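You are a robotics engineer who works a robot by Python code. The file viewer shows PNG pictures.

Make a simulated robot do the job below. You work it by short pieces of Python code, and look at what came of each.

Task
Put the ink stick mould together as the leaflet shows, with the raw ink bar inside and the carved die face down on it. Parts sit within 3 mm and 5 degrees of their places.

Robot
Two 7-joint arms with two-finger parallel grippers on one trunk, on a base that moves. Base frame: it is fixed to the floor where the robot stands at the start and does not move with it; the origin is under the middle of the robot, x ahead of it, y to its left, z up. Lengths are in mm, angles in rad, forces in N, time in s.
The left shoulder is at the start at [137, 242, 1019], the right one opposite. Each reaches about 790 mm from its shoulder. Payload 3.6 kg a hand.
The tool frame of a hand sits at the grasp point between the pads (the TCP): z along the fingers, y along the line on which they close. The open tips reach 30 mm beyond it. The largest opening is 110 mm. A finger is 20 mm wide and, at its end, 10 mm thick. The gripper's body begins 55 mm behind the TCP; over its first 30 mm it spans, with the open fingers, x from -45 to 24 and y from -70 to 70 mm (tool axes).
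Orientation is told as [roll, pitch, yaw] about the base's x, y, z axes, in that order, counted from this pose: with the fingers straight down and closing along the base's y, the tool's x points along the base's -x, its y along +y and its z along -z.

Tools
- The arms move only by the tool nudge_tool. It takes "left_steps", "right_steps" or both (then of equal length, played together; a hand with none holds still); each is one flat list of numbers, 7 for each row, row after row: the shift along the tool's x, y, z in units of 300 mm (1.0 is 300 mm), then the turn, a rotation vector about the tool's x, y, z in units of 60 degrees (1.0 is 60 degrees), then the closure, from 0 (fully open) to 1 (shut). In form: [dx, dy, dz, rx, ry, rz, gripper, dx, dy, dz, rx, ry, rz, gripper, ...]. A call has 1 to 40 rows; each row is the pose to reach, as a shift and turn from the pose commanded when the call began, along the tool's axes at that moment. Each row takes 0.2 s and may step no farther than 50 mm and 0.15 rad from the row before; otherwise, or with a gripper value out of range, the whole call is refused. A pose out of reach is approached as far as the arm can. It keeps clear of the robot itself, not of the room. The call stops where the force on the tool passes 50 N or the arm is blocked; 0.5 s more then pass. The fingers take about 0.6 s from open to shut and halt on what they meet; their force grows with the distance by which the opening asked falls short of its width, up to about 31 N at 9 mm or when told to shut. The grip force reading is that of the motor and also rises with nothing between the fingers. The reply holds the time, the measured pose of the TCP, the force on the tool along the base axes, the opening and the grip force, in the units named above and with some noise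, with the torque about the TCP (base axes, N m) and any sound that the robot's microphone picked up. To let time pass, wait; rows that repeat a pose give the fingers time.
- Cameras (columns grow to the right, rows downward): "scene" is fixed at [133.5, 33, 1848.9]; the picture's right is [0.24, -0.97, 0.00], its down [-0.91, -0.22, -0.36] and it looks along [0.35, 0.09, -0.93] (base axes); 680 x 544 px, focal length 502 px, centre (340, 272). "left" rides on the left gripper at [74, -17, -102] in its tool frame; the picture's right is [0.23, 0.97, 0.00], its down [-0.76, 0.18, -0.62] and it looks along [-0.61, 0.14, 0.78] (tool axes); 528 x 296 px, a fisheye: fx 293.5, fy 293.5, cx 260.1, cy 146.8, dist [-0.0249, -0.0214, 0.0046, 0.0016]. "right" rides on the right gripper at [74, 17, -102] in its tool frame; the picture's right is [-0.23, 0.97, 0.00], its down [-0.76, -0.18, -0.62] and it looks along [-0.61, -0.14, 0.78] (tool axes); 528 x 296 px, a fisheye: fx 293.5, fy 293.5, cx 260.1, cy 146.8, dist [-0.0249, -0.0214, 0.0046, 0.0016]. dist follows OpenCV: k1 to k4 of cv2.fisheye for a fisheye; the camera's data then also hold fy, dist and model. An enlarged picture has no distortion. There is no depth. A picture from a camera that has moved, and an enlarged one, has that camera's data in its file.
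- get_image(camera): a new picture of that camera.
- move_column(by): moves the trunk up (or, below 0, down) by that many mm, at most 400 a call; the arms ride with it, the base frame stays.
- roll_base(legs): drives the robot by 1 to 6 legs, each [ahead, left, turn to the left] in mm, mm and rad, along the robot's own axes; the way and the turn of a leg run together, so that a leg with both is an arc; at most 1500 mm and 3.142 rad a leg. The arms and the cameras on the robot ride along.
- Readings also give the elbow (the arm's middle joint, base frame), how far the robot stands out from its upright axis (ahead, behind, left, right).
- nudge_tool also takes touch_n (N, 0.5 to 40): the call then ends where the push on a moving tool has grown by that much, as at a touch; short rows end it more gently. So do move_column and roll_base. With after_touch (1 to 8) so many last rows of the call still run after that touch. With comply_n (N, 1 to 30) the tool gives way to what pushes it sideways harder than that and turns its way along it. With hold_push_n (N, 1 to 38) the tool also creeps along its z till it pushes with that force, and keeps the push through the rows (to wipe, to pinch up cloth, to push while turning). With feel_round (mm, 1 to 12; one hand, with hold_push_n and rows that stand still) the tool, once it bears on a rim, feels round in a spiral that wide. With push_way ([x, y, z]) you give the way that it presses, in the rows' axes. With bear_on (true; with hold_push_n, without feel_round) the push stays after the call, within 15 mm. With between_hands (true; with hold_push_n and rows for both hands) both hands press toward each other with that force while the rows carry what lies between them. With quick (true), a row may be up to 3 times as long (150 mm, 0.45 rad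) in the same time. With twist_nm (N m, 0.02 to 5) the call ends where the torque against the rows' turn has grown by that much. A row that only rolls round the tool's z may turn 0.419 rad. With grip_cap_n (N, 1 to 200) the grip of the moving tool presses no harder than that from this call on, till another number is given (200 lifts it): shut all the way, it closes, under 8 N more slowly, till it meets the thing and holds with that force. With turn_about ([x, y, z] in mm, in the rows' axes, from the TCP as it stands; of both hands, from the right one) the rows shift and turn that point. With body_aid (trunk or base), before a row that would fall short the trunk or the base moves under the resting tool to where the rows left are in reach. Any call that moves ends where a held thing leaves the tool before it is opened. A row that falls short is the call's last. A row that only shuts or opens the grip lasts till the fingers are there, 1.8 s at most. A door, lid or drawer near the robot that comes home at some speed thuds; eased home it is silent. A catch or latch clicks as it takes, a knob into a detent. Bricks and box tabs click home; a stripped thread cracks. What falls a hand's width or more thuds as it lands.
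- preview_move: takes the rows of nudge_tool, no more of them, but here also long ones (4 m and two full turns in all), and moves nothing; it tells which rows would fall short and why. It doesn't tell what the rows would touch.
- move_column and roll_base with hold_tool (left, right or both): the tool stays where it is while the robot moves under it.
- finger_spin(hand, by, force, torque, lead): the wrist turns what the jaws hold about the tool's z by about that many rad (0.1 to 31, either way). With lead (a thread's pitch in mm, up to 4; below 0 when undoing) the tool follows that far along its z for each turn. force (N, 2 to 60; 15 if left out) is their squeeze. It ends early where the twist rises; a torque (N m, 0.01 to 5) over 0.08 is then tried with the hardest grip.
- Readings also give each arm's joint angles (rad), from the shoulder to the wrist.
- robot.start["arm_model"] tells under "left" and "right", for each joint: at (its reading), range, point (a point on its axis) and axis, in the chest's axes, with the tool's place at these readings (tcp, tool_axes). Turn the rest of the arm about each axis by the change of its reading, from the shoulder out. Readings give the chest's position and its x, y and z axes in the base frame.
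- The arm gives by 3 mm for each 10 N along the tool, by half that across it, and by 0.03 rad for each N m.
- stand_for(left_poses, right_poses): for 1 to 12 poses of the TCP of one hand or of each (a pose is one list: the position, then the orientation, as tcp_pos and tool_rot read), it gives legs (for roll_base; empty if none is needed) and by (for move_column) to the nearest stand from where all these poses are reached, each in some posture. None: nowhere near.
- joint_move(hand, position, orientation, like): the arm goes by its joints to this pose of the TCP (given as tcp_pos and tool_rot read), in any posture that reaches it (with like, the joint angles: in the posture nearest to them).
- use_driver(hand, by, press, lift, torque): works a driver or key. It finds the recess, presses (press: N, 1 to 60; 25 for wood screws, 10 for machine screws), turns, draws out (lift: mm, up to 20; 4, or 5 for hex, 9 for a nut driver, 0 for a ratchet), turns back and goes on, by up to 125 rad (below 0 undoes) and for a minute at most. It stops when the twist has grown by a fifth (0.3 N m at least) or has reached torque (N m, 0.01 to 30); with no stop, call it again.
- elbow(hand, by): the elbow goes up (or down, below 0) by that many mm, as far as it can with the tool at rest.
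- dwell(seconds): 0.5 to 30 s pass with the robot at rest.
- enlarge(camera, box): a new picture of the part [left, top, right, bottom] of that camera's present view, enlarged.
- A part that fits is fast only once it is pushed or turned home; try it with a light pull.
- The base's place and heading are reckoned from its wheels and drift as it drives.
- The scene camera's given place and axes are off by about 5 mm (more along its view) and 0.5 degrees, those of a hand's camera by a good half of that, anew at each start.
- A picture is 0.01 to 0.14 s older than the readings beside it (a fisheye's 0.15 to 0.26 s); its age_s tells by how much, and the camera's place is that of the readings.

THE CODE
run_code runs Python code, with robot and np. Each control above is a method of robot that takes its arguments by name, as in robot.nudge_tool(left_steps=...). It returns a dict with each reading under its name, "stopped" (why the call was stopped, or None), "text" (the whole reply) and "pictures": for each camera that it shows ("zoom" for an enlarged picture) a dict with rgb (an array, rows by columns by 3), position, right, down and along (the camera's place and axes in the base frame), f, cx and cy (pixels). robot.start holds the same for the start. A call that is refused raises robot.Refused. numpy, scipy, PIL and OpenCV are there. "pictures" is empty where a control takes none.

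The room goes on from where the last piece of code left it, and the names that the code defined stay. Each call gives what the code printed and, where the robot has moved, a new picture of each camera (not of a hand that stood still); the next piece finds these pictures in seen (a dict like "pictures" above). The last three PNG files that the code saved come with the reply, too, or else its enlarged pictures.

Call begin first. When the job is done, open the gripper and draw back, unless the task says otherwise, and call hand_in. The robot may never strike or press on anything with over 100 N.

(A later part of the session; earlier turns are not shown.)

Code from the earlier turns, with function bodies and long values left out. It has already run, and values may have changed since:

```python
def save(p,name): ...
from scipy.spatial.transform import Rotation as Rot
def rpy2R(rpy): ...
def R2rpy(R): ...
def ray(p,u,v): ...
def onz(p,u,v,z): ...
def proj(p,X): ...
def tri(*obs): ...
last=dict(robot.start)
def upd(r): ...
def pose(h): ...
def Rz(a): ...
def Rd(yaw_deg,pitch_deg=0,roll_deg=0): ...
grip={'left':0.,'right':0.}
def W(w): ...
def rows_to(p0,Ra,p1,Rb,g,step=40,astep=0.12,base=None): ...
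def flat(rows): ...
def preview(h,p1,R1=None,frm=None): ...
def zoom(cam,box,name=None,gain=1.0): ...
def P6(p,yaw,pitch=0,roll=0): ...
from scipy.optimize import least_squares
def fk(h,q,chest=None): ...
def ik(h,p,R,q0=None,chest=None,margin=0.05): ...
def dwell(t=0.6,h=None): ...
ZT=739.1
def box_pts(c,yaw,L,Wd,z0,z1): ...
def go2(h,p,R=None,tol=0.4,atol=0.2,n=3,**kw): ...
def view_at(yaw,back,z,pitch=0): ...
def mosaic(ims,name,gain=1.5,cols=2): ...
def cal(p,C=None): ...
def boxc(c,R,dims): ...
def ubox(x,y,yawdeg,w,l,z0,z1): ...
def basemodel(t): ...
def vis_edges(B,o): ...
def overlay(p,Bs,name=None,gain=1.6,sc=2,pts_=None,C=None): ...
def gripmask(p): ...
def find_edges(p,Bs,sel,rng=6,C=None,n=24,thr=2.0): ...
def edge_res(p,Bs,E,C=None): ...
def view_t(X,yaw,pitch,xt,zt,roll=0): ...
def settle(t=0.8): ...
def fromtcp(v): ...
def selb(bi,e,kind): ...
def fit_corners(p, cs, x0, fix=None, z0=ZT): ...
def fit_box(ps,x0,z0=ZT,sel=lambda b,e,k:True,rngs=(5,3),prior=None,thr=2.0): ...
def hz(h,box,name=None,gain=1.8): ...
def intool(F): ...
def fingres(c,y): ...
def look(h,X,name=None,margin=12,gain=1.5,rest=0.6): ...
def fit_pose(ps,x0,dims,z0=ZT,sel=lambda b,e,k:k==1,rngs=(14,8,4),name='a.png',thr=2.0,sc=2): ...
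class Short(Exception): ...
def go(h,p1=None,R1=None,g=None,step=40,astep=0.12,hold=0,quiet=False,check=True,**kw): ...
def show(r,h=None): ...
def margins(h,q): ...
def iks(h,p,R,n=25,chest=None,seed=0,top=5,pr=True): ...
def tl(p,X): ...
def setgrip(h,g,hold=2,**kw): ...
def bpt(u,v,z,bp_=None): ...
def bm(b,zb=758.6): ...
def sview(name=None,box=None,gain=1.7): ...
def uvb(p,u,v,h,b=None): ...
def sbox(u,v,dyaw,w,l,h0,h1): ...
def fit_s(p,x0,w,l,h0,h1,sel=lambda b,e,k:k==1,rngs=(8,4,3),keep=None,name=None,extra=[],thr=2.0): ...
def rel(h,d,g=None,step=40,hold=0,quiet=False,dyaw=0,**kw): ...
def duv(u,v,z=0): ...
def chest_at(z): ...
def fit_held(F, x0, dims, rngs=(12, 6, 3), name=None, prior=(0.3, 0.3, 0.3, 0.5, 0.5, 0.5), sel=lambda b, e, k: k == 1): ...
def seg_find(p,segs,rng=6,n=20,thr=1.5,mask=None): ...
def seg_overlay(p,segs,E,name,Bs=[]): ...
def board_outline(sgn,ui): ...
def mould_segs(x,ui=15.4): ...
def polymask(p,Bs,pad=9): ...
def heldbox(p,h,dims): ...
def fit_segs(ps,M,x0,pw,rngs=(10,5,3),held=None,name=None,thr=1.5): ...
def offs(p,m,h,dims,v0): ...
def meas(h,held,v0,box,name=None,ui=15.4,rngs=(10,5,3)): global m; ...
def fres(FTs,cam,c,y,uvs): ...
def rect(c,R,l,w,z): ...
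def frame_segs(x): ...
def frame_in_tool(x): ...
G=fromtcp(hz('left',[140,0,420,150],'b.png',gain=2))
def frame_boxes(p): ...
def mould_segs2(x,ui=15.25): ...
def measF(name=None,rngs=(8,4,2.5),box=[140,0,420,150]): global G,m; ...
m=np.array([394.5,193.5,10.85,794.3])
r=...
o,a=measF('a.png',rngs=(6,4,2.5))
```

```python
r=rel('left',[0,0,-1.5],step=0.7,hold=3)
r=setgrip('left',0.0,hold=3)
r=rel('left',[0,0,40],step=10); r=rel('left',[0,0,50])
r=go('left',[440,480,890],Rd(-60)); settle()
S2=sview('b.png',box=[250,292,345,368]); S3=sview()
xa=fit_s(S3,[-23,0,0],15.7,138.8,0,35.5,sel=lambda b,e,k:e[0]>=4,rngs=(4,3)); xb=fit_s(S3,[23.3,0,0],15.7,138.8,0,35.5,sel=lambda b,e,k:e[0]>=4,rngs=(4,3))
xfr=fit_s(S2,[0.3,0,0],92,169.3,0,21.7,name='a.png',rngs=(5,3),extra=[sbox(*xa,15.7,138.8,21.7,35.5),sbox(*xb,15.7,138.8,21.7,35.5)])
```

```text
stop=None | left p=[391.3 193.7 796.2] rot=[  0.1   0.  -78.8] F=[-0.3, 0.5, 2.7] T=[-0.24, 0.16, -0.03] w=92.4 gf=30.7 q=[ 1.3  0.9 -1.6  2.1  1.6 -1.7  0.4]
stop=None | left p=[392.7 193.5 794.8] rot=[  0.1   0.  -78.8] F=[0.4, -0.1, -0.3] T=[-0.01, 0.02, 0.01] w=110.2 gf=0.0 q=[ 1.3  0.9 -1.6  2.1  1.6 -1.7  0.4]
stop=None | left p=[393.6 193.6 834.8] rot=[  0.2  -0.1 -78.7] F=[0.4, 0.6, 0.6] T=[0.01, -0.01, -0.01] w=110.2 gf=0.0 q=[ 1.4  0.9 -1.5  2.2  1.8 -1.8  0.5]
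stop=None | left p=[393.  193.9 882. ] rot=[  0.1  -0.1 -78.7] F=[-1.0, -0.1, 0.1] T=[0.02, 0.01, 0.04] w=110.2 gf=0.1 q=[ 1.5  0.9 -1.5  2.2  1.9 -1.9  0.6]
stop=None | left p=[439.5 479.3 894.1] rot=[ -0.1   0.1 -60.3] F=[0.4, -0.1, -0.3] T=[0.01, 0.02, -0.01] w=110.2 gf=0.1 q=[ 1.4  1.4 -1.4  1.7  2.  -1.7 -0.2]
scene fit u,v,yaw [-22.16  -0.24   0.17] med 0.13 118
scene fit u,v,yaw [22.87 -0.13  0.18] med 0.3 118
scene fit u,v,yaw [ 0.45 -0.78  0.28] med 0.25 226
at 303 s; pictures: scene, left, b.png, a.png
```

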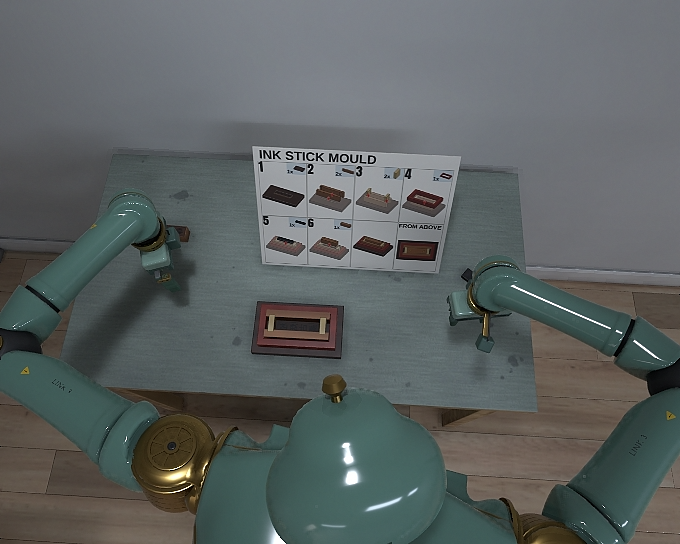

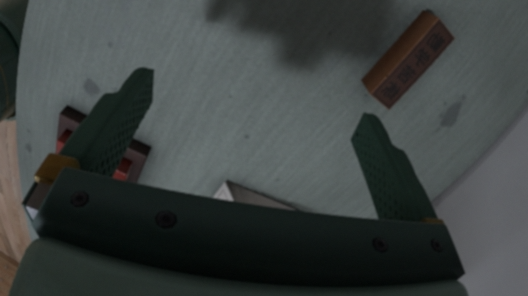

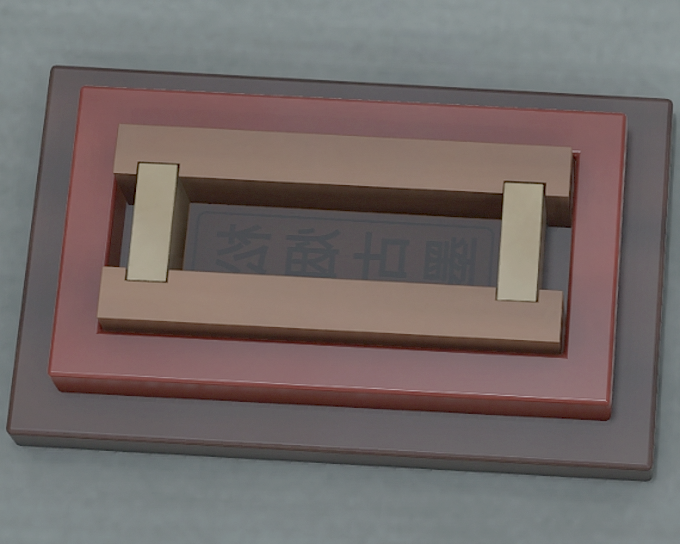

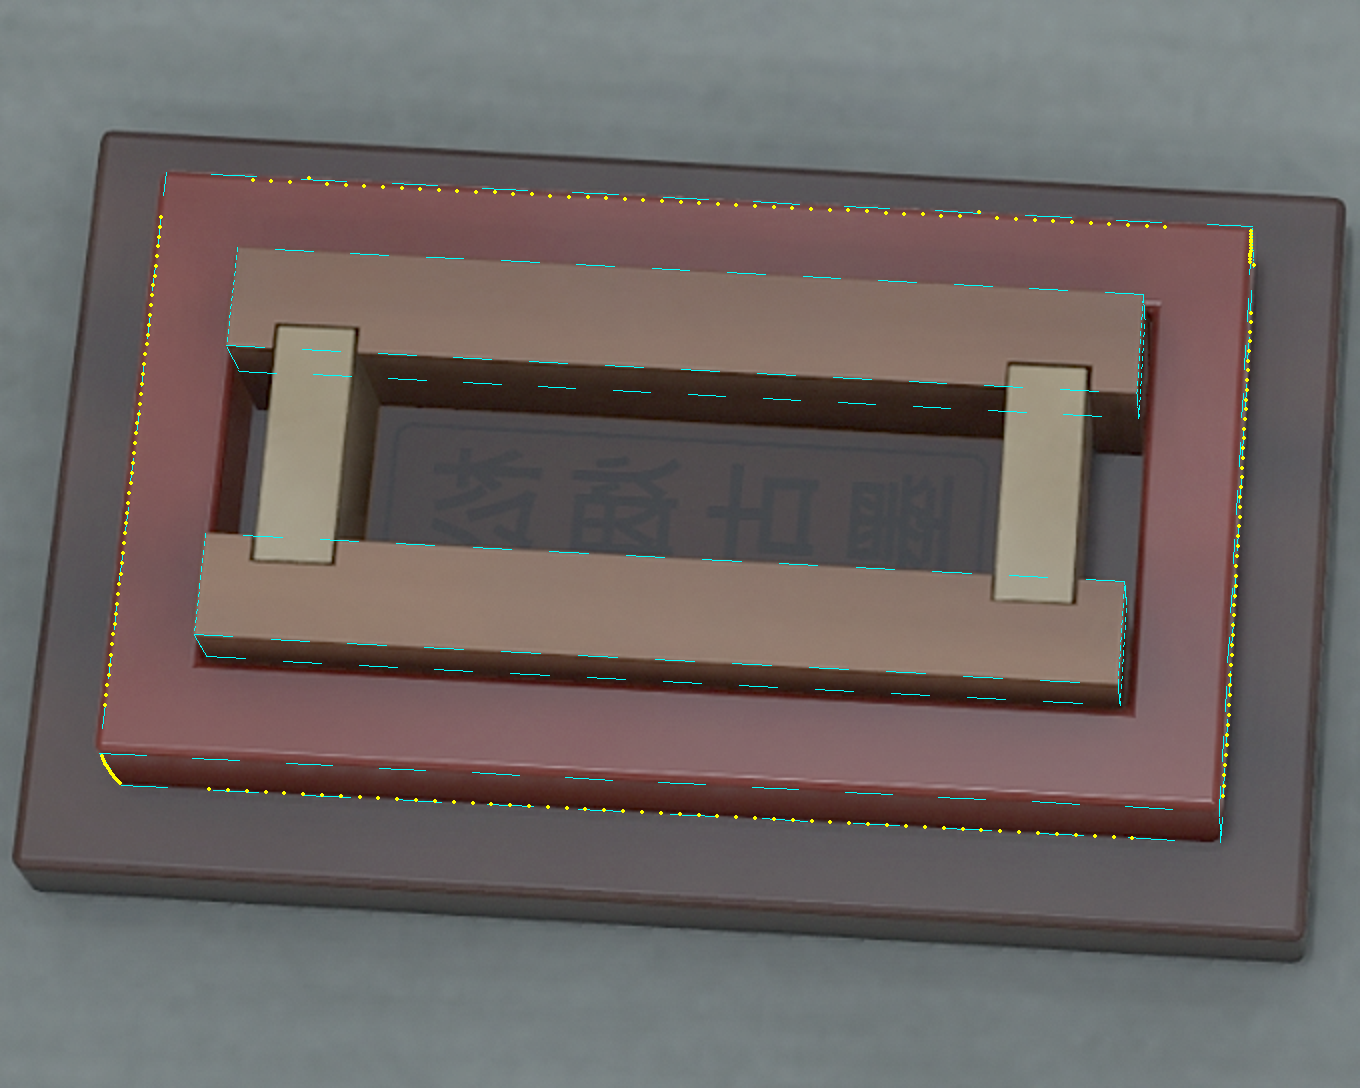

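```python
r=upd(robot.move_column(by=-70,hold_tool='both')); show(r,'right')
xI=np.array([600,-190,-27.9])
r=go('right',[560,-200,860],Rd(xI[2]+90),g=W(50))
r=go('right',[*xI[:2],800],Rd(xI[2]+90),step=12,touch_n=5)
LI=look('right',ubox(*xI,40,110,ZT,ZT+10))
x_,m_,Es=fit_box([LI],np.r_[xI,26,96,10],sel=lambda b,e,k:k==1,rngs=(14,8,4),prior=[.05,.05,.05,.5,.5,.3]); print(x_,m_)
overlay(LI,[ubox(*x_[:5],ZT,ZT+x_[5])],'a.png',pts_=[e[3] for e in Es[0]],gain=2.2);
```

```text
stop=None | right p=[ 468.9 -148.9  893.1] rot=[ 0.1 -0.3 19.9] F=[-0.3, 0.4, 0.0] T=[-0.02, 0.01, -0.02] w=50.2 gf=0.0 q=[ 2.   0.7 -1.8  2.   2.2 -1.7  1.5]
stop=None | right p=[ 560.8 -200.5  858.9] rot=[ 0.3  0.1 62.3] F=[0.6, -0.1, 0.7] T=[0.01, -0.02, 0.03] w=50.2 gf=0.1 q=[ 1.8  0.7 -1.6  1.7  2.1 -1.8  0.4]
stop=None | right p=[ 600.9 -190.9  799.2] rot=[-0.3  0.1 62.1] F=[0.0, 0.2, -0.4] T=[0.01, 0.01, 0.01] w=50.2 gf=0.1 q=[ 1.7  0.6 -1.6  1.4  2.  -1.7  0.3]
[ 602.674 -190.763  -27.531   26.303   99.317    8.565] 0.1014955069063199
at 311 s; pictures: scene, right, a.png
```

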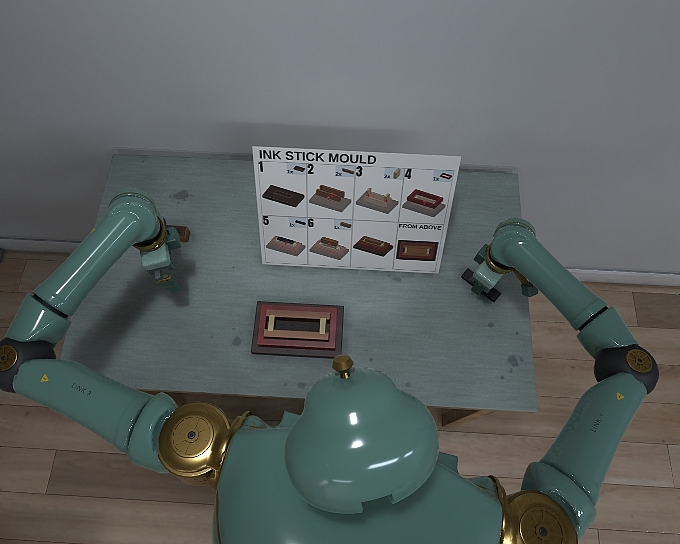

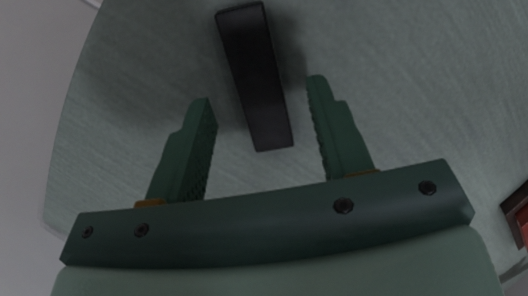

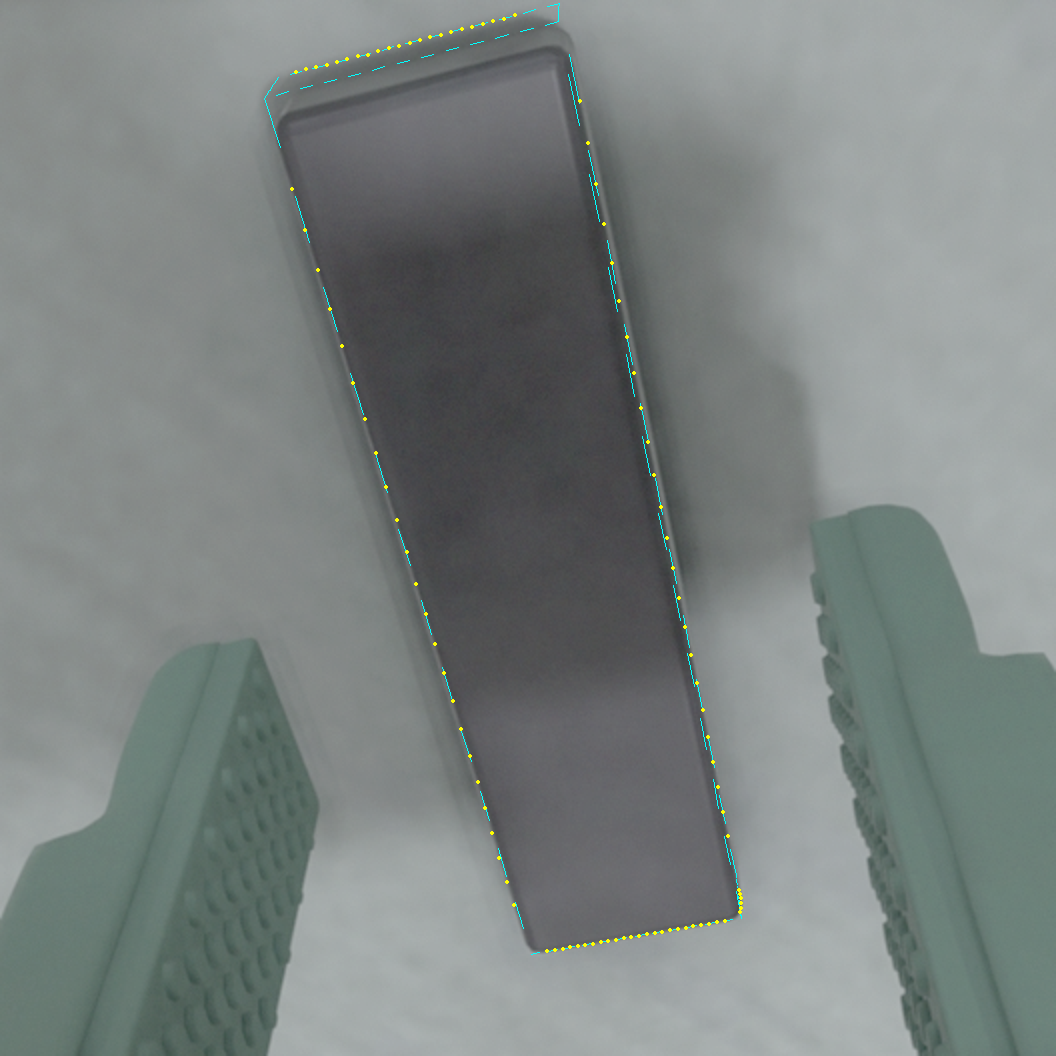

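```python
q=cal(LI); Ri=Rz(np.radians(x_[2]))
for uv in [(278/2,120/2),(567/2,43/2),(530/2,953/2),(741/2,918/2)]: print((Ri.T@(onz(q,*uv,ZT+9.5)-[*x_[:2],0]))[:2].round(1))
xI=np.r_[x_[:2]+(Ri@[0,1.5,0])[:2],x_[2]]
r=go('right',[*xI[:2],778],Rd(xI[2]+90),step=6,touch_n=4)
r=rel('right',[0,0,-13],step=0.8,touch_n=2.5); dwell(0.6,'right')
LI=look('right',ubox(*xI,40,110,ZT,ZT+10),'a.png',gain=2.2,rest=0)
```

```text
[ 12.4 -47.8]
[-13.6 -48. ]
[13.  48.8]
[-13.2  49. ]
stop=None | right p=[ 603.1 -189.4  779.3] rot=[ 0.  -0.2 62.2] F=[-0.1, -0.5, 0.1] T=[-0.01, 0.01, 0.02] w=50.2 gf=0.1 q=[ 1.6  0.6 -1.6  1.4  2.  -1.7  0.3]
stop=stopped in row 14 (right hand): the force on the tool changed by as much as was asked; the | right p=[ 603.7 -189.6  770.1] rot=[ 0.  -0.2 62.2] F=[-0.4, 0.2, 0.3] T=[0.03, -0.01, 0.0] w=50.0 gf=0.1 q=[ 1.6  0.5 -1.6  1.4  1.9 -1.7  0.2]
stop=None | right p=[ 603.6 -189.6  770.1] rot=[ 0.  -0.2 62.2] F=[0.7, 1.2, 0.3] T=[0.02, -0.01, 0.01] w=49.8 gf=0.1 q=[ 1.6  0.5 -1.6  1.4  1.9 -1.7  0.2]
at 316 s; pictures: scene, right, a.png
```

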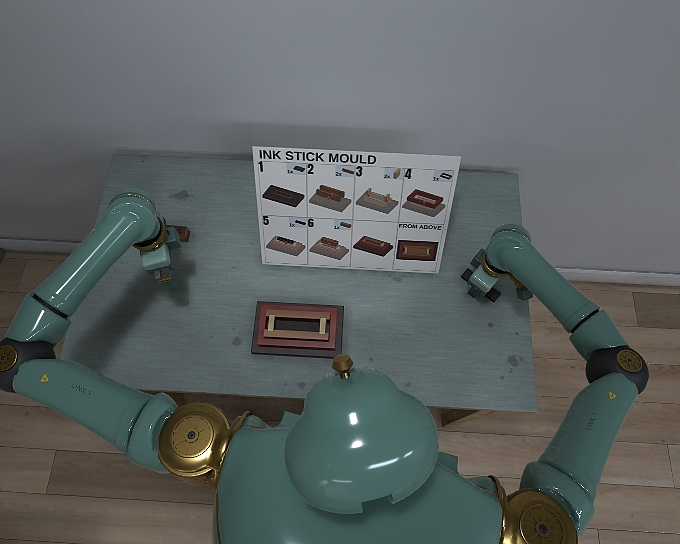

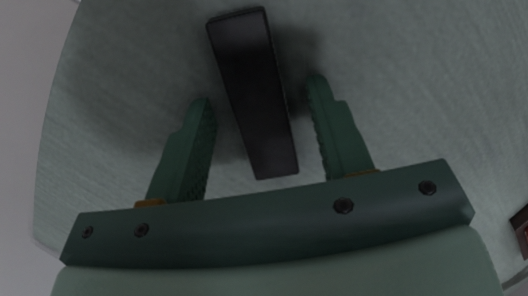

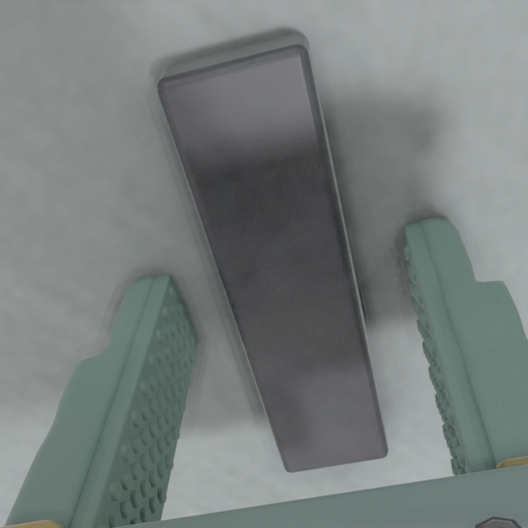

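```python
q=cal(LI); c=np.mean([tl(LI,onz(q,*uv,LI['tool'][0][2]-20.5)) for uv in [(158,82),(305,43),(286,473),(389,456)]],0); print(c)
r=rel('right',pose('right')[1]@[c[0],c[1],0]+[0,0,4.8],step=3,hold=2); settle(0.5); print(pose('right')[0])
r=setgrip('right',W(33)); r=setgrip('right',1.0,grip_cap_n=12)
r=rel('right',[0,0,10],step=4); settle(0.5)
HI=fromtcp(hz('right',[160,0,350,190],'a.png',gain=2.2))
```

```text
[ 1.161  0.403 20.496]
stop=None | right p=[ 602.4 -190.6  774.3] rot=[ 0.  -0.2 62.1] F=[0.6, -0.1, -1.2] T=[-0.02, -0.01, -0.01] w=49.8 gf=0.2 q=[ 1.6  0.6 -1.6  1.4  1.9 -1.7  0.3]
[ 602.4 -190.5  774.1]
stop=None | right p=[ 603.2 -189.9  774.6] rot=[ 0.2 -0.1 62.2] F=[0.9, 0.5, 0.2] T=[-0.02, 0.03, -0.02] w=32.9 gf=0.0 q=[ 1.6  0.6 -1.6  1.4  1.9 -1.7  0.2]
stop=None | right p=[ 603.1 -189.8  775. ] rot=[ 0.2 -0.1 62.2] F=[0.0, 0.1, 0.9] T=[0.0, -0.01, 0.0] w=26.3 gf=11.2 q=[ 1.6  0.6 -1.6  1.4  1.9 -1.7  0.3]
stop=None | right p=[ 601.7 -191.9  785.4] rot=[ 0.3 -0.1 62.2] F=[0.1, 0.0, 0.1] T=[-0.01, 0.01, -0.04] w=26.3 gf=11.9 q=[ 1.7  0.6 -1.6  1.4  2.  -1.7  0.3]
at 322 s; pictures: scene, right, a.png
```

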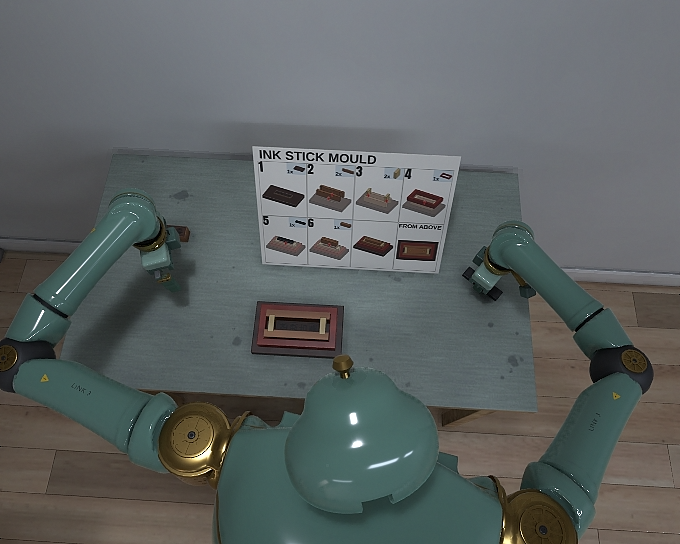

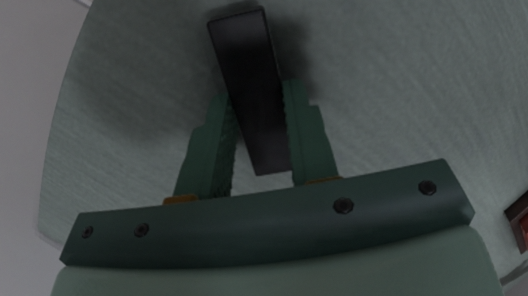

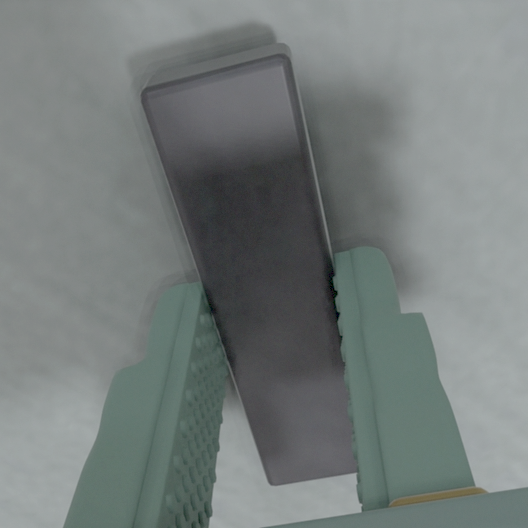

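```python
r=rel('right',[-10,-10,75],step=15); settle(0.5)
HI=fromtcp(hz('right',[160,0,350,190],None))
def top_in_tool(x): return rect(x[:3],Rot.from_rotvec(np.radians(x[3:6])).as_matrix(),x[6],x[7],0)
hI=fit_segs([intool(HI)],top_in_tool,np.array([0,0,26,0,0,0,97,26.8]),np.array([.1,.1,.5,2,2,.5,.3,2]),rngs=(8,4,3),name='a.png')
r=go('right',[470,-120,870],Rd(90),step=20,astep=0.06)
preview('right',bpt(1.5,0,860),Rd(100.9))
```

```text
stop=None | right p=[ 591.4 -199.8  859.2] rot=[ 0.2 -0.1 62.2] F=[-0.2, 0.3, 0.0] T=[0.0, -0.04, 0.0] w=26.3 gf=11.6 q=[ 1.8  0.6 -1.6  1.5  2.1 -1.8  0.4]
segs [ 0.33 -0.2  25.8   0.   -0.12 -0.2  97.1  26.85] med 0.07 62
stop=None | right p=[ 469.1 -121.7  871. ] rot=[-0.2  0.1 90.1] F=[-0.3, -0.3, -0.4] T=[-0.01, -0.02, 0.03] w=26.3 gf=11.9 q=[ 1.8  0.6 -1.6  2.   2.1 -1.9  0.4]
every row is in reach
at 326 s; pictures: scene, right, a.png
```

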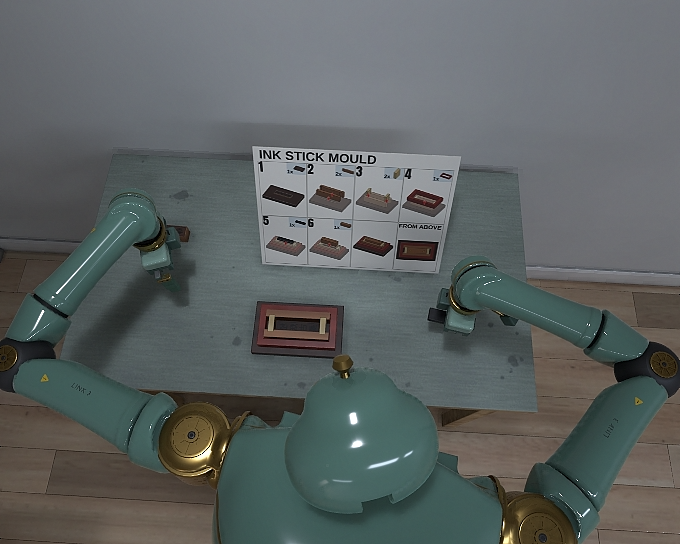

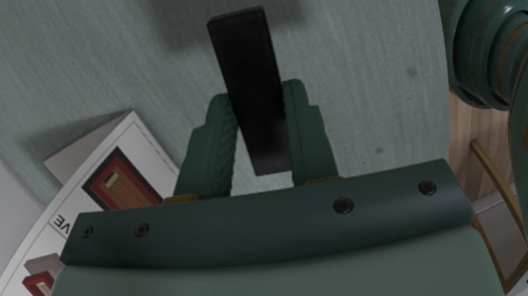

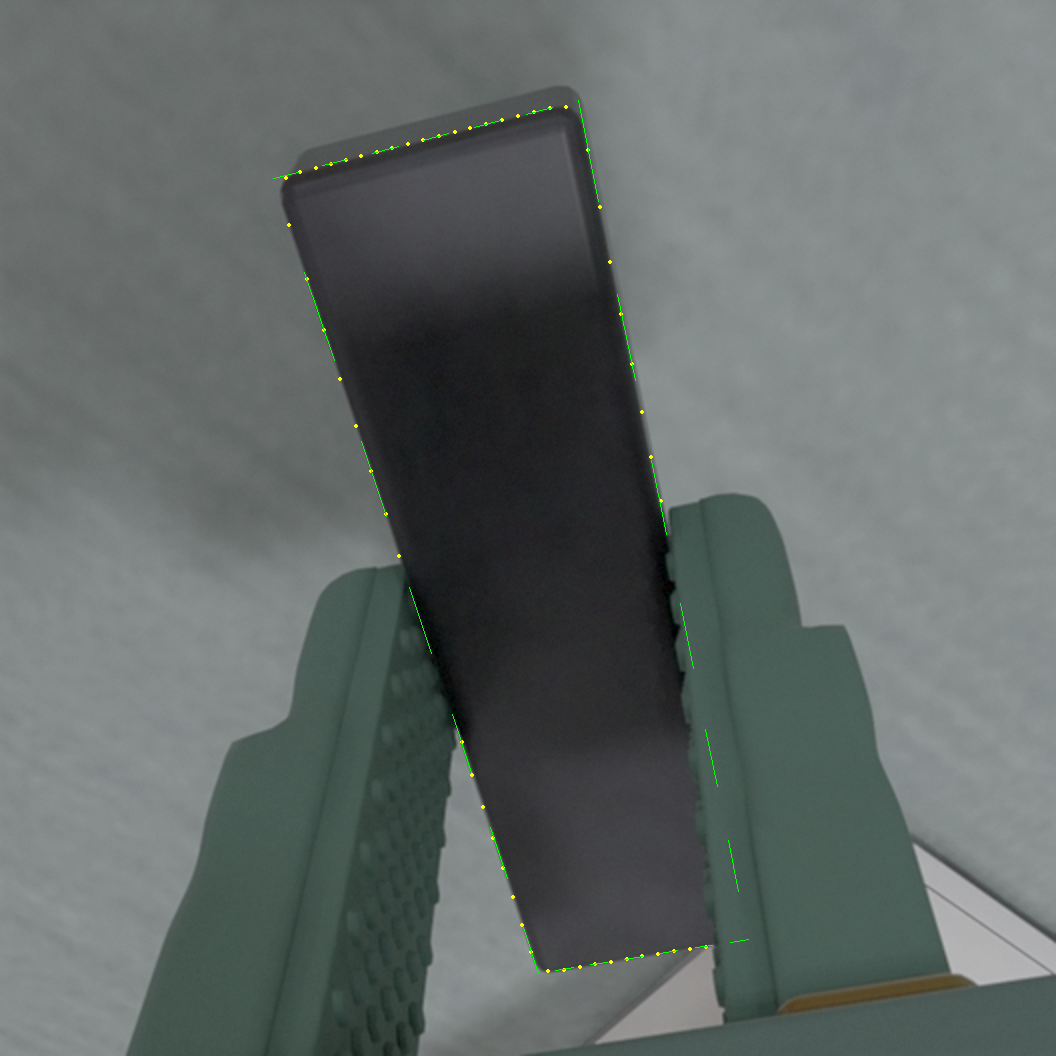

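```python
r=go('right',bpt(1.5,0,865),Rd(100.9),step=22,astep=0.06)
r=go('right',bpt(1.5,0,839),Rd(100.9),step=6,touch_n=3)
def measH(h,held,box,name=None,rngs=(8,4,2.5),ui=14.75):
    global m,G
    settle(0.7); G=fromtcp(hz(h,box,None)); G2=dict(G); G2['rgb']=np.clip(255*(G['rgb']/255.)**0.6,0,255)
    x=m.copy(); B=heldbox(G,*held); mk=polymask(G,[B],9)
    for rng in rngs:
        E=seg_find(G2,mould_segs2(x,ui),rng,mask=mk,thr=1.5)
        s=least_squares(lambda x:np.r_[edge_res(G,mould_segs2(x,ui),E),(x-m)*[.05,.05,.05,.2]],x,loss='cauchy',f_scale=0.6); x=s.x
    m=x
    if name: seg_overlay(G,mould_segs2(x,ui),E,name,[B])
    Bm=(B-[m[0],m[1],m[3]])@Rz(np.radians(m[2])); d=Bm[5]-Bm[4]; ang=(np.degrees(np.arctan2(d[1],d[0]))+45)%90-45
    print('m',m.round(2),'med',np.median(np.abs(s.fun)).round(2),len(E),'| bottom',Bm[4:].mean(0).round(2),'yaw',round(ang,2),'h corners',Bm[4:,2].round(1)); return Bm[4:].mean(0),ang
heldI=(np.r_[hI[0],hI[1],29.7,hI[3:6]],(97,27,10))
m=np.array([393.7,194.5,10.95,794.5]); RB2=[120,0,390,160]
o,a=measH('right',heldI,RB2,'a.png',rngs=(12,8,4,2.5))
```

```text
stop=None | right p=[395.1 194.2 864.1] rot=[  0.1   0.1 100.7] F=[0.0, -1.2, -0.8] T=[0.0, -0.01, 0.0] w=26.3 gf=11.5 q=[ 1.8 -0.4 -1.6  1.3  2.2 -1.8  0.5]
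stop=None | right p=[395.3 195.8 840.2] rot=[ -0.2   0.  101.1] F=[0.4, 0.1, -0.3] T=[-0.02, 0.0, 0.02] w=26.3 gf=11.8 q=[ 1.8 -0.4 -1.7  1.2  2.1 -1.8  0.5]
m [394.28 194.97  11.16 794.91] med 0.35 81 | bottom [ 1.43  0.42 10.79] yaw 0.17 h corners [10.9 10.7 10.6 10.8]
at 332 s; pictures: scene, right, a.png
```

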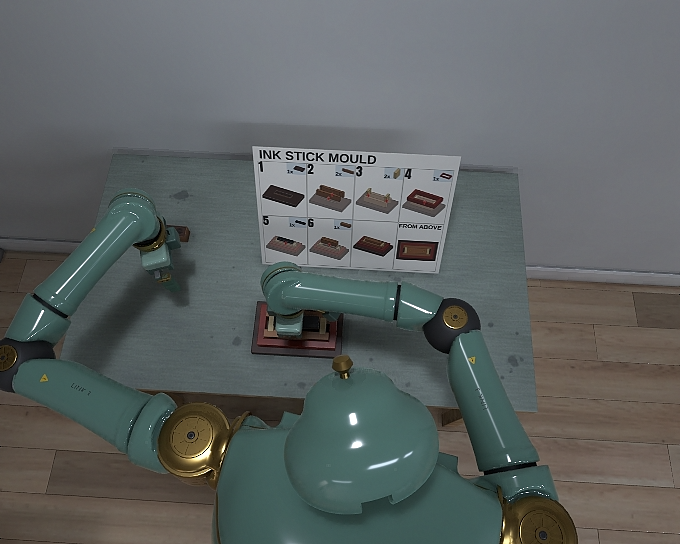

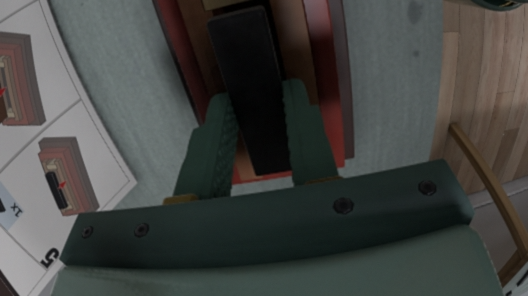

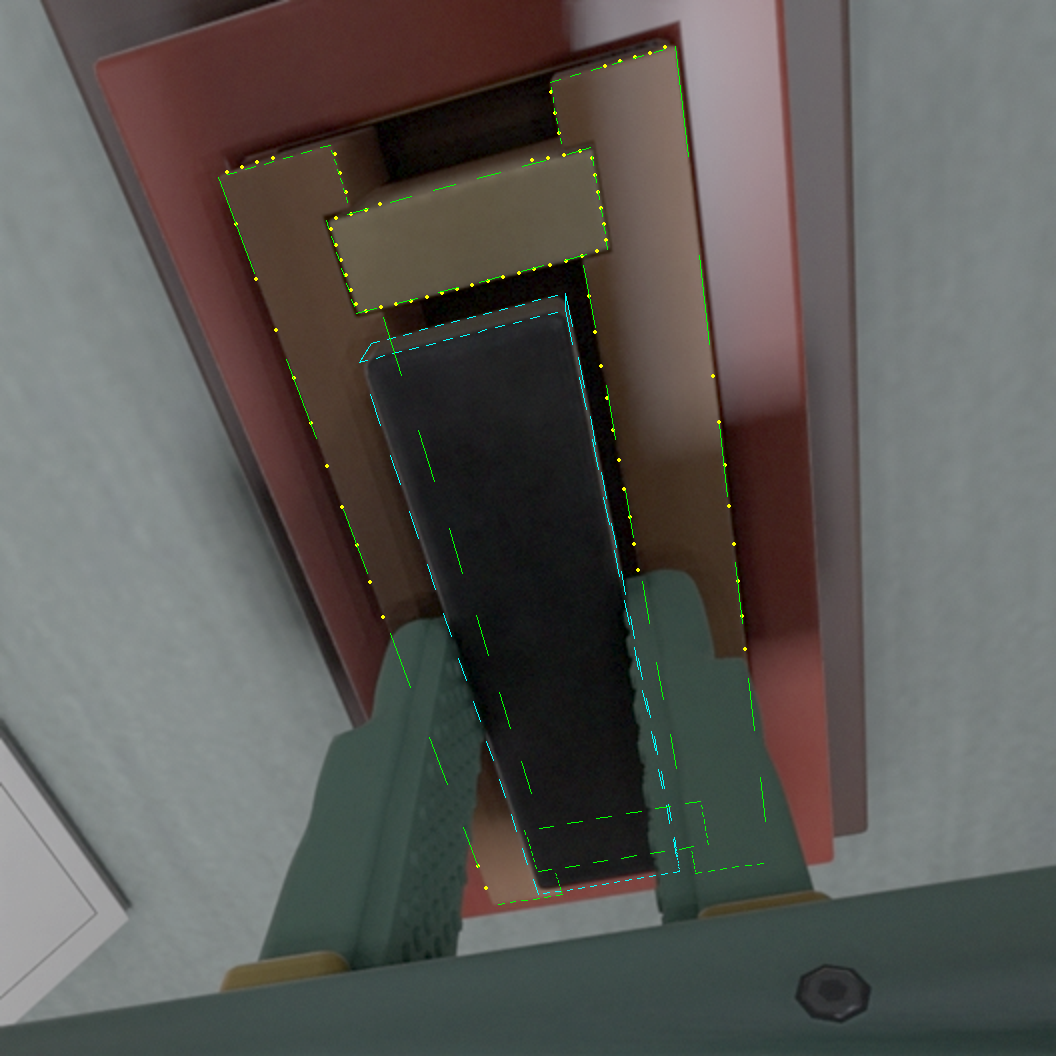

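```python
for hh in (6,2,-2.5):
    r=rel('right',duv(-0.9*o[0],-0.9*o[1],min(0,hh-o[2])),step=1.0,hold=1,touch_n=2.5,dyaw=-0.6*a if abs(a)>0.25 else 0)
    o,a=measH('right',heldI,RB2,'a.png')
    if r['stopped']: break
S3=sview('b.png')
```

```text
stop=None | right p=[391.5 195.9 835.2] rot=[ -0.2   0.  101.1] F=[-0.5, -0.3, -0.9] T=[-0.02, -0.03, 0.03] w=26.3 gf=11.6 q=[ 1.8 -0.4 -1.7  1.3  2.1 -1.8  0.5]
m [391.88 195.84  11.16 794.45] med 0.32 73 | bottom [ 0.08 -0.21  6.15] yaw 0.17 h corners [6.3 6.1 6.  6.2]
stop=None | right p=[392.4 195.2 831.3] rot=[ -0.2   0.  101.1] F=[0.1, -0.4, 0.1] T=[0.01, 0.0, 0.0] w=26.3 gf=11.8 q=[ 1.7 -0.4 -1.7  1.3  2.1 -1.8  0.5]
m [393.   194.61  11.16 794.91] med 0.25 78 | bottom [-0.13  0.38  1.79] yaw 0.17 h corners [1.9 1.7 1.6 1.8]
stop=None | right p=[392.2 194.5 825.4] rot=[ -0.2   0.  101.1] F=[-0.3, -0.5, 0.0] T=[0.0, 0.02, -0.01] w=26.3 gf=11.2 q=[ 1.7 -0.4 -1.7  1.3  2.1 -1.8  0.5]
m [392.79 194.69  11.14 793.8 ] med 0.25 87 | bottom [-0.29 -0.49 -3.  ] yaw 0.2 h corners [-2.8 -3.  -3.2 -3. ]
at 338 s; pictures: scene, right, a.png, b.png
```

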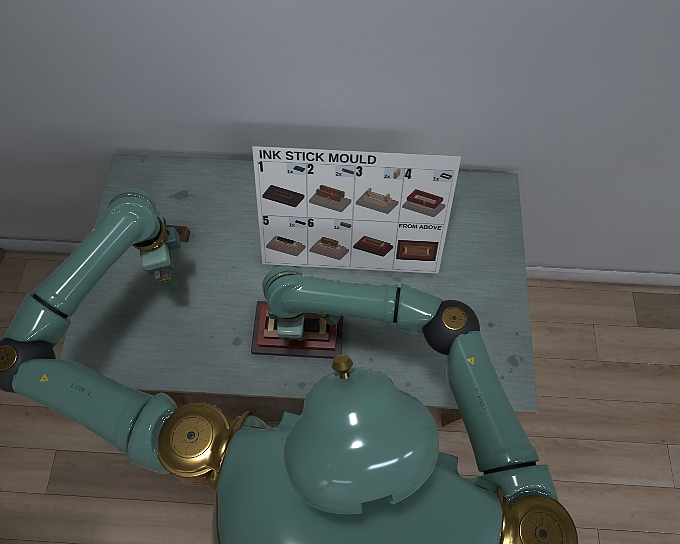

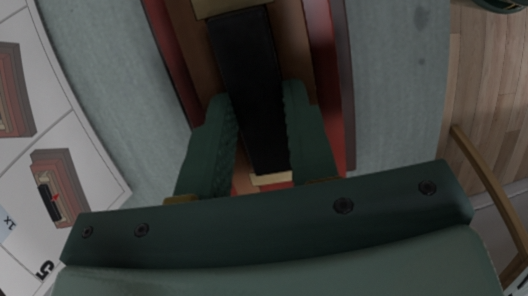

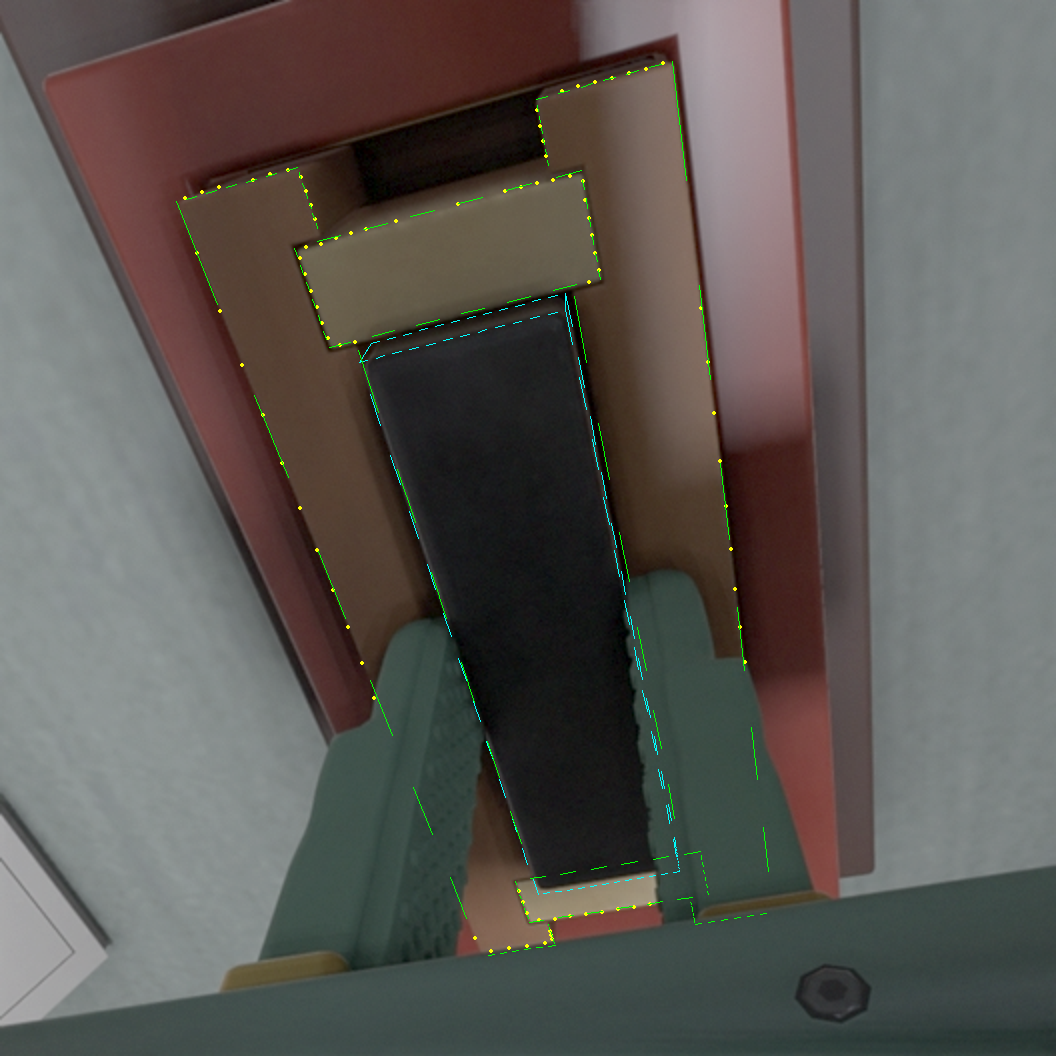

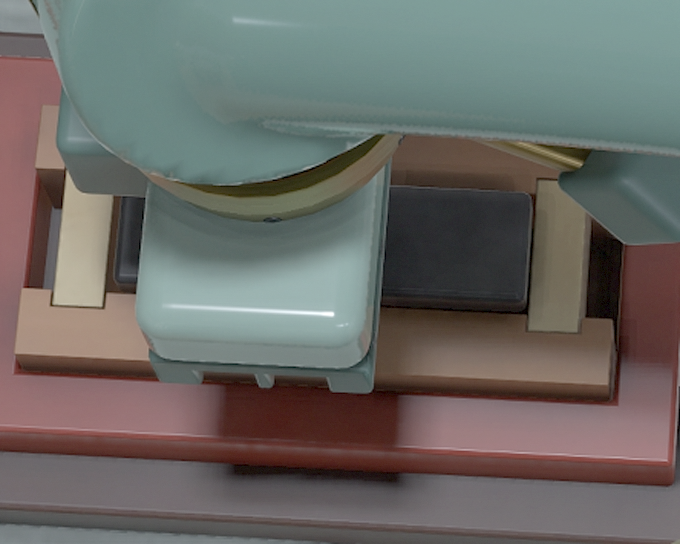

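```python
r=rel('right',duv(0.25,0.45,-1.0),step=0.5,hold=1,touch_n=2.5); settle(0.6)
r=setgrip('right',W(35),hold=4); print(r['text'].split('\n')[-2:])
r=rel('right',[0,0,45],step=12); r=setgrip('right',0.3,hold=0)
settle(0.5); G=fromtcp(hz('right',[120,0,390,160],'a.png',gain=2.4))
r=go('right',[440,-150,890],Rd(70),step=30,g=0.0)
S3=sview('b.png',gain=2)
```

```text
stop=stopped in row 3 (right hand): the force on the tool changed by as much as was asked; the  | right p=[391.5 194.2 826.9] rot=[ -0.2   0.  101.1] F=[0.2, 0.8, -0.4] T=[0.01, -0.02, 0.01] w=26.3 gf=11.4 q=[ 1.7 -0.4 -1.7  1.3  2.1 -1.8  0.5]
stop=None | right p=[392.  194.3 826.6] rot=[ -0.2   0.  101.1] F=[0.9, -0.2, 0.4] T=[0.0, 0.01, 0.01] w=35.0 gf=0.1 q=[ 1.7 -0.4 -1.7  1.2  2.1 -1.8  0.4]
['chest position: [94.8, -0.6, 1080.0]', 'chest axes: [[0.9656, -0.0001, -0.2601], [0.0, 1.0, -0.0003], [0.2601, 0.0003, 0.9656]]']
stop=None | right p=[392.3 194.3 870.8] rot=[ -0.2   0.  101.1] F=[0.0, 0.0, 0.4] T=[-0.01, 0.02, 0.0] w=35.0 gf=0.0 q=[ 1.8 -0.4 -1.6  1.3  2.2 -1.9  0.5]
stop=None | right p=[392.6 194.5 870.4] rot=[ -0.1   0.  101.1] F=[0.4, -0.2, -0.1] T=[0.0, 0.03, 0.05] w=76.8 gf=0.0 q=[ 1.8 -0.4 -1.6  1.3  2.2 -1.9  0.5]
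stop=None | right p=[ 440.6 -149.1  889.1] rot=[ 0.2 -0.2 70.2] F=[0.3, -0.4, -0.2] T=[0.01, 0.02, 0.01] w=110.0 gf=0.0 q=[ 2.   0.7 -1.7  2.1  2.2 -1.8  0.7]
at 347 s; pictures: scene, right, a.png, b.png
```

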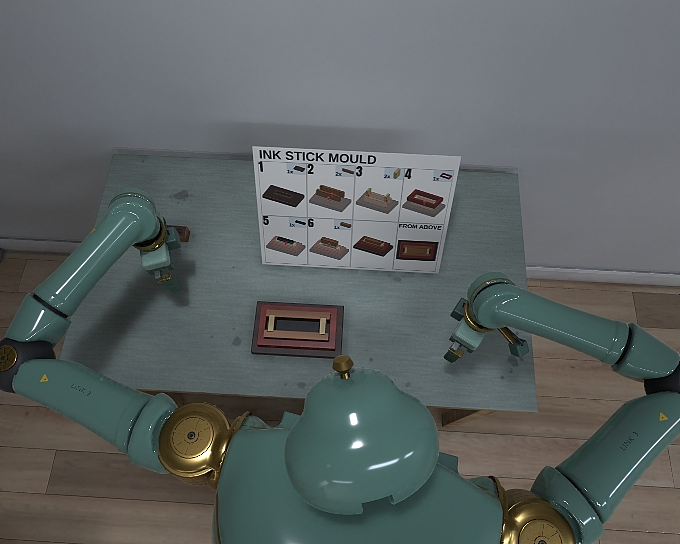

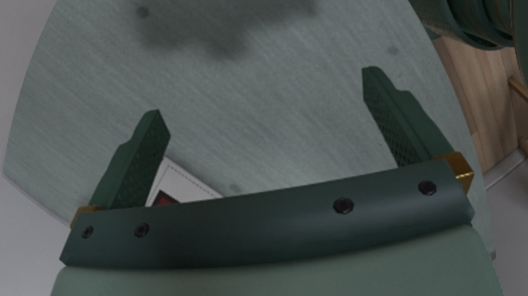

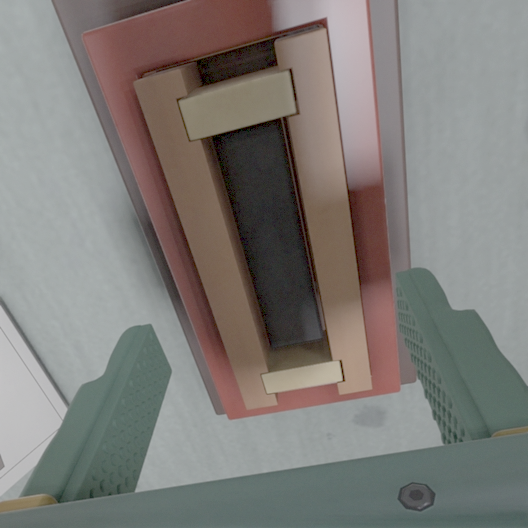

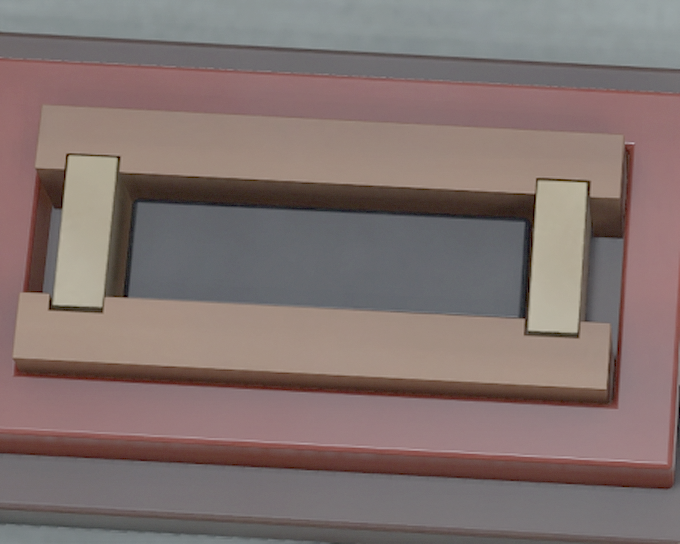

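```python
for h_ in (14,17,20): print(h_,uvb(S3,132,200,h_),uvb(S3,527,219,h_))
xa=fit_s(S3,[-23,0,0],15.7,138.8,0,35.5,sel=lambda b,e,k:e[0]>=4,rngs=(4,3)); xb=fit_s(S3,[23.3,0,0],15.7,138.8,0,35.5,sel=lambda b,e,k:e[0]>=4,rngs=(4,3))
def RT_(yaw,pitch): return Rz(np.radians(yaw))@Rd(0,pitch)
def gp(C,yaw,pitch,e=5,up=0):
    R=RT_(yaw,pitch); return np.array(C,float)-(30-e)*R[:,2]+[0,0,up],R
def prev_seq(h,seq):
    p0,Ra=pose(h); rows=[]; a=(p0,Ra); idx=[]
    for p,R in seq:
        rows+=rows_to(a[0],a[1],p,R,grip[h],step=150,astep=0.5,base=(p0,Ra)); a=(p,R); idx.append(len(rows))
    print(idx,robot.preview_move(**{h+'_steps':flat(rows)})['text'])
    q=np.array(last[h+'_joint angles']); a=(p0,Ra)
    for p,R in seq:
        rv=Rot.from_matrix(a[1].T@R).as_rotvec()
        for t in np.linspace(0.25,1,4): q,e=ik(h,a[0]+(p-a[0])*t,a[1]@Rot.from_rotvec(rv*t).as_matrix(),q)
        a=(p,R); print('  ',q.round(2),round(e,1),fk(h,q)[2][3].round(0),fk(h,q)[2][5].round(0))
CD=np.array([547,566,ZT+15])
for CF,yw in [([350,560,ZT+14],8.7),([400,500,ZT+14],-60),([400,520,ZT+14],-100)]:
    print(CF,yw)
    prev_seq('left',[gp(CD,8.7,-45,up=60),gp(CD,8.7,-45),gp(CD,8.7,-45,up=60),gp(CF,yw,0,up=70),gp(CF,yw,45,up=50),gp(CF,yw,45),gp(CF,yw,45,up=50),gp(CF,yw,-45,up=50),gp(CF,yw,-45)])
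```

```text
14 [14.15 48.58] [ 14.88 -46.92]
17 [13.33 48.14] [ 14.06 -47.1 ]
20 [12.5 47.7] [ 13.23 -47.27]
scene fit u,v,yaw [-23.17   0.06   0.17] med 0.18 118
scene fit u,v,yaw [22.87 -0.13  0.19] med 0.3 118
[350, 560, 753.1] 8.7
[3, 4, 5, 7, 9, 10, 11, 15, 16] every row is in reach
   [ 1.52  1.62 -1.62  1.76  1.2  -0.57  0.77] 0.0 [ 126.  554. 1069.] [397. 543. 966.]
   [ 1.42  1.53 -1.7   1.67  0.91 -0.4   0.97] 0.0 [ 149.  552. 1055.] [397. 543. 906.]
   [ 1.51  1.62 -1.61  1.76  1.2  -0.57  0.77] 0.0 [ 127.  554. 1069.] [397. 543. 966.]
   [ 1.44  1.83 -1.39  1.89  2.08 -1.61  0.7 ] 0.0 [  67.  550. 1100.] [ 350.  560. 1038.]
   [ 1.83  1.25 -2.    1.19  2.81 -2.56  1.08] 0.0 [ 237.  529. 1063.] [500. 583. 955.]
   [ 1.65  1.19 -1.94  1.09  2.66 -2.35  0.89] 0.0 [ 251.  520. 1039.] [500. 583. 905.]
   [ 1.84  1.25 -2.01  1.19  2.81 -2.55  1.08] 0.0 [ 237.  529. 1063.] [500. 583. 955.]
   [ 2.39  2.49 -2.12  2.18  1.44 -1.03  0.2 ] 0.0 [-76. 451. 940.] [200. 537. 955.]
   [ 2.44  2.52 -2.27  2.09  1.34 -0.91  0.1 ] 0.0 [-73. 442. 923.] [200. 537. 905.]
[400, 500, 753.1] -60
[3, 4, 5, 8, 10, 11, 12, 16, 17] every row is in reach
   [ 1.52  1.62 -1.62  1.76  1.2  -0.57  0.77] 0.0 [ 126.  554. 1069.] [397. 543. 966.]
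   [ 1.42  1.53 -1.7   1.67  0.91 -0.4   0.97] 0.0 [ 149.  552. 1055.] [397. 543. 906.]
   [ 1.51  1.62 -1.61  1.76  1.2  -0.57  0.77] 0.0 [ 127.  554. 1069.] [397. 543. 966.]
   [ 1.56  1.65 -1.44  1.94  2.07 -1.73 -0.23] 0.0 [ 118.  554. 1078.] [ 400.  500. 1038.]
   [ 1.72  1.2  -1.83  1.88  2.24 -2.62  0.73] 0.0 [ 251.  522. 1052.] [476. 368. 955.]
   [ 1.55  1.15 -1.76  1.8   2.03 -2.45  0.61] 0.0 [ 258.  515. 1027.] [476. 368. 905.]
   [ 1.73  1.2  -1.84  1.88  2.24 -2.62  0.73] 0.0 [ 251.  522. 1053.] [476. 368. 955.]
   [ 1.99  1.82 -2.07  1.6   2.73 -1.3  -1.23] 0.0 [  64.  550. 1053.] [324. 632. 955.]
   [ 2.02  1.74 -2.28  1.52  2.81 -1.16 -1.45] 0.0 [  87.  552. 1051.] [324. 632. 905.]
[400, 520, 753.1] -100
[3, 4, 5, 10, 12, 13, 14, 18, 19] left hand would fall short: row 18 (row 18: joint 5 at its end (1 is at the shoulder); short by 3.0 mm and 0.122 rad; another posture of the arm reaches the last pose; with body_aid the robot looks for a place from which the rows are in reach)
   [ 1.52  1.62 -1.62  1.76  1.2  -0.57  0.77] 0.0 [ 126.  554. 1069.] [397. 543. 966.]
   [ 1.42  1.53 -1.7   1.67  0.91 -0.4   0.97] 0.0 [ 149.  552. 1055.] [397. 543. 906.]
   [ 1.51  1.62 -1.61  1.76  1.2  -0.57  0.77] 0.0 [ 127.  554. 1069.] [397. 543. 966.]
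   [ 1.6   1.66 -1.48  1.88  2.08 -1.73 -0.99] 0.0 [ 115.  554. 1077.] [ 400.  520. 1038.]
   [ 1.46  1.48 -1.63  2.24  1.42 -2.19 -0.12] 0.0 [ 167.  549. 1052.] [374. 370. 955.]
   [ 1.37  1.41 -1.7   2.15  1.26 -2.06 -0.1 ] 0.0 [ 183.  544. 1036.] [374. 370. 905.]
   [ 1.46  1.48 -1.63  2.24  1.42 -2.19 -0.12] 0.0 [ 167.  549. 1052.] [374. 370. 955.]
   [ 0.47  1.22 -0.08  1.14  2.81 -2.44 -1.07] 9.3 [164. 533. 974.] [422. 664. 957.]
   [ 0.56  1.1  -0.13  0.98  2.74 -2.51 -1.13] 0.0 [183. 518. 946.] [426. 670. 905.]
at 347 s; pictures: scene
```

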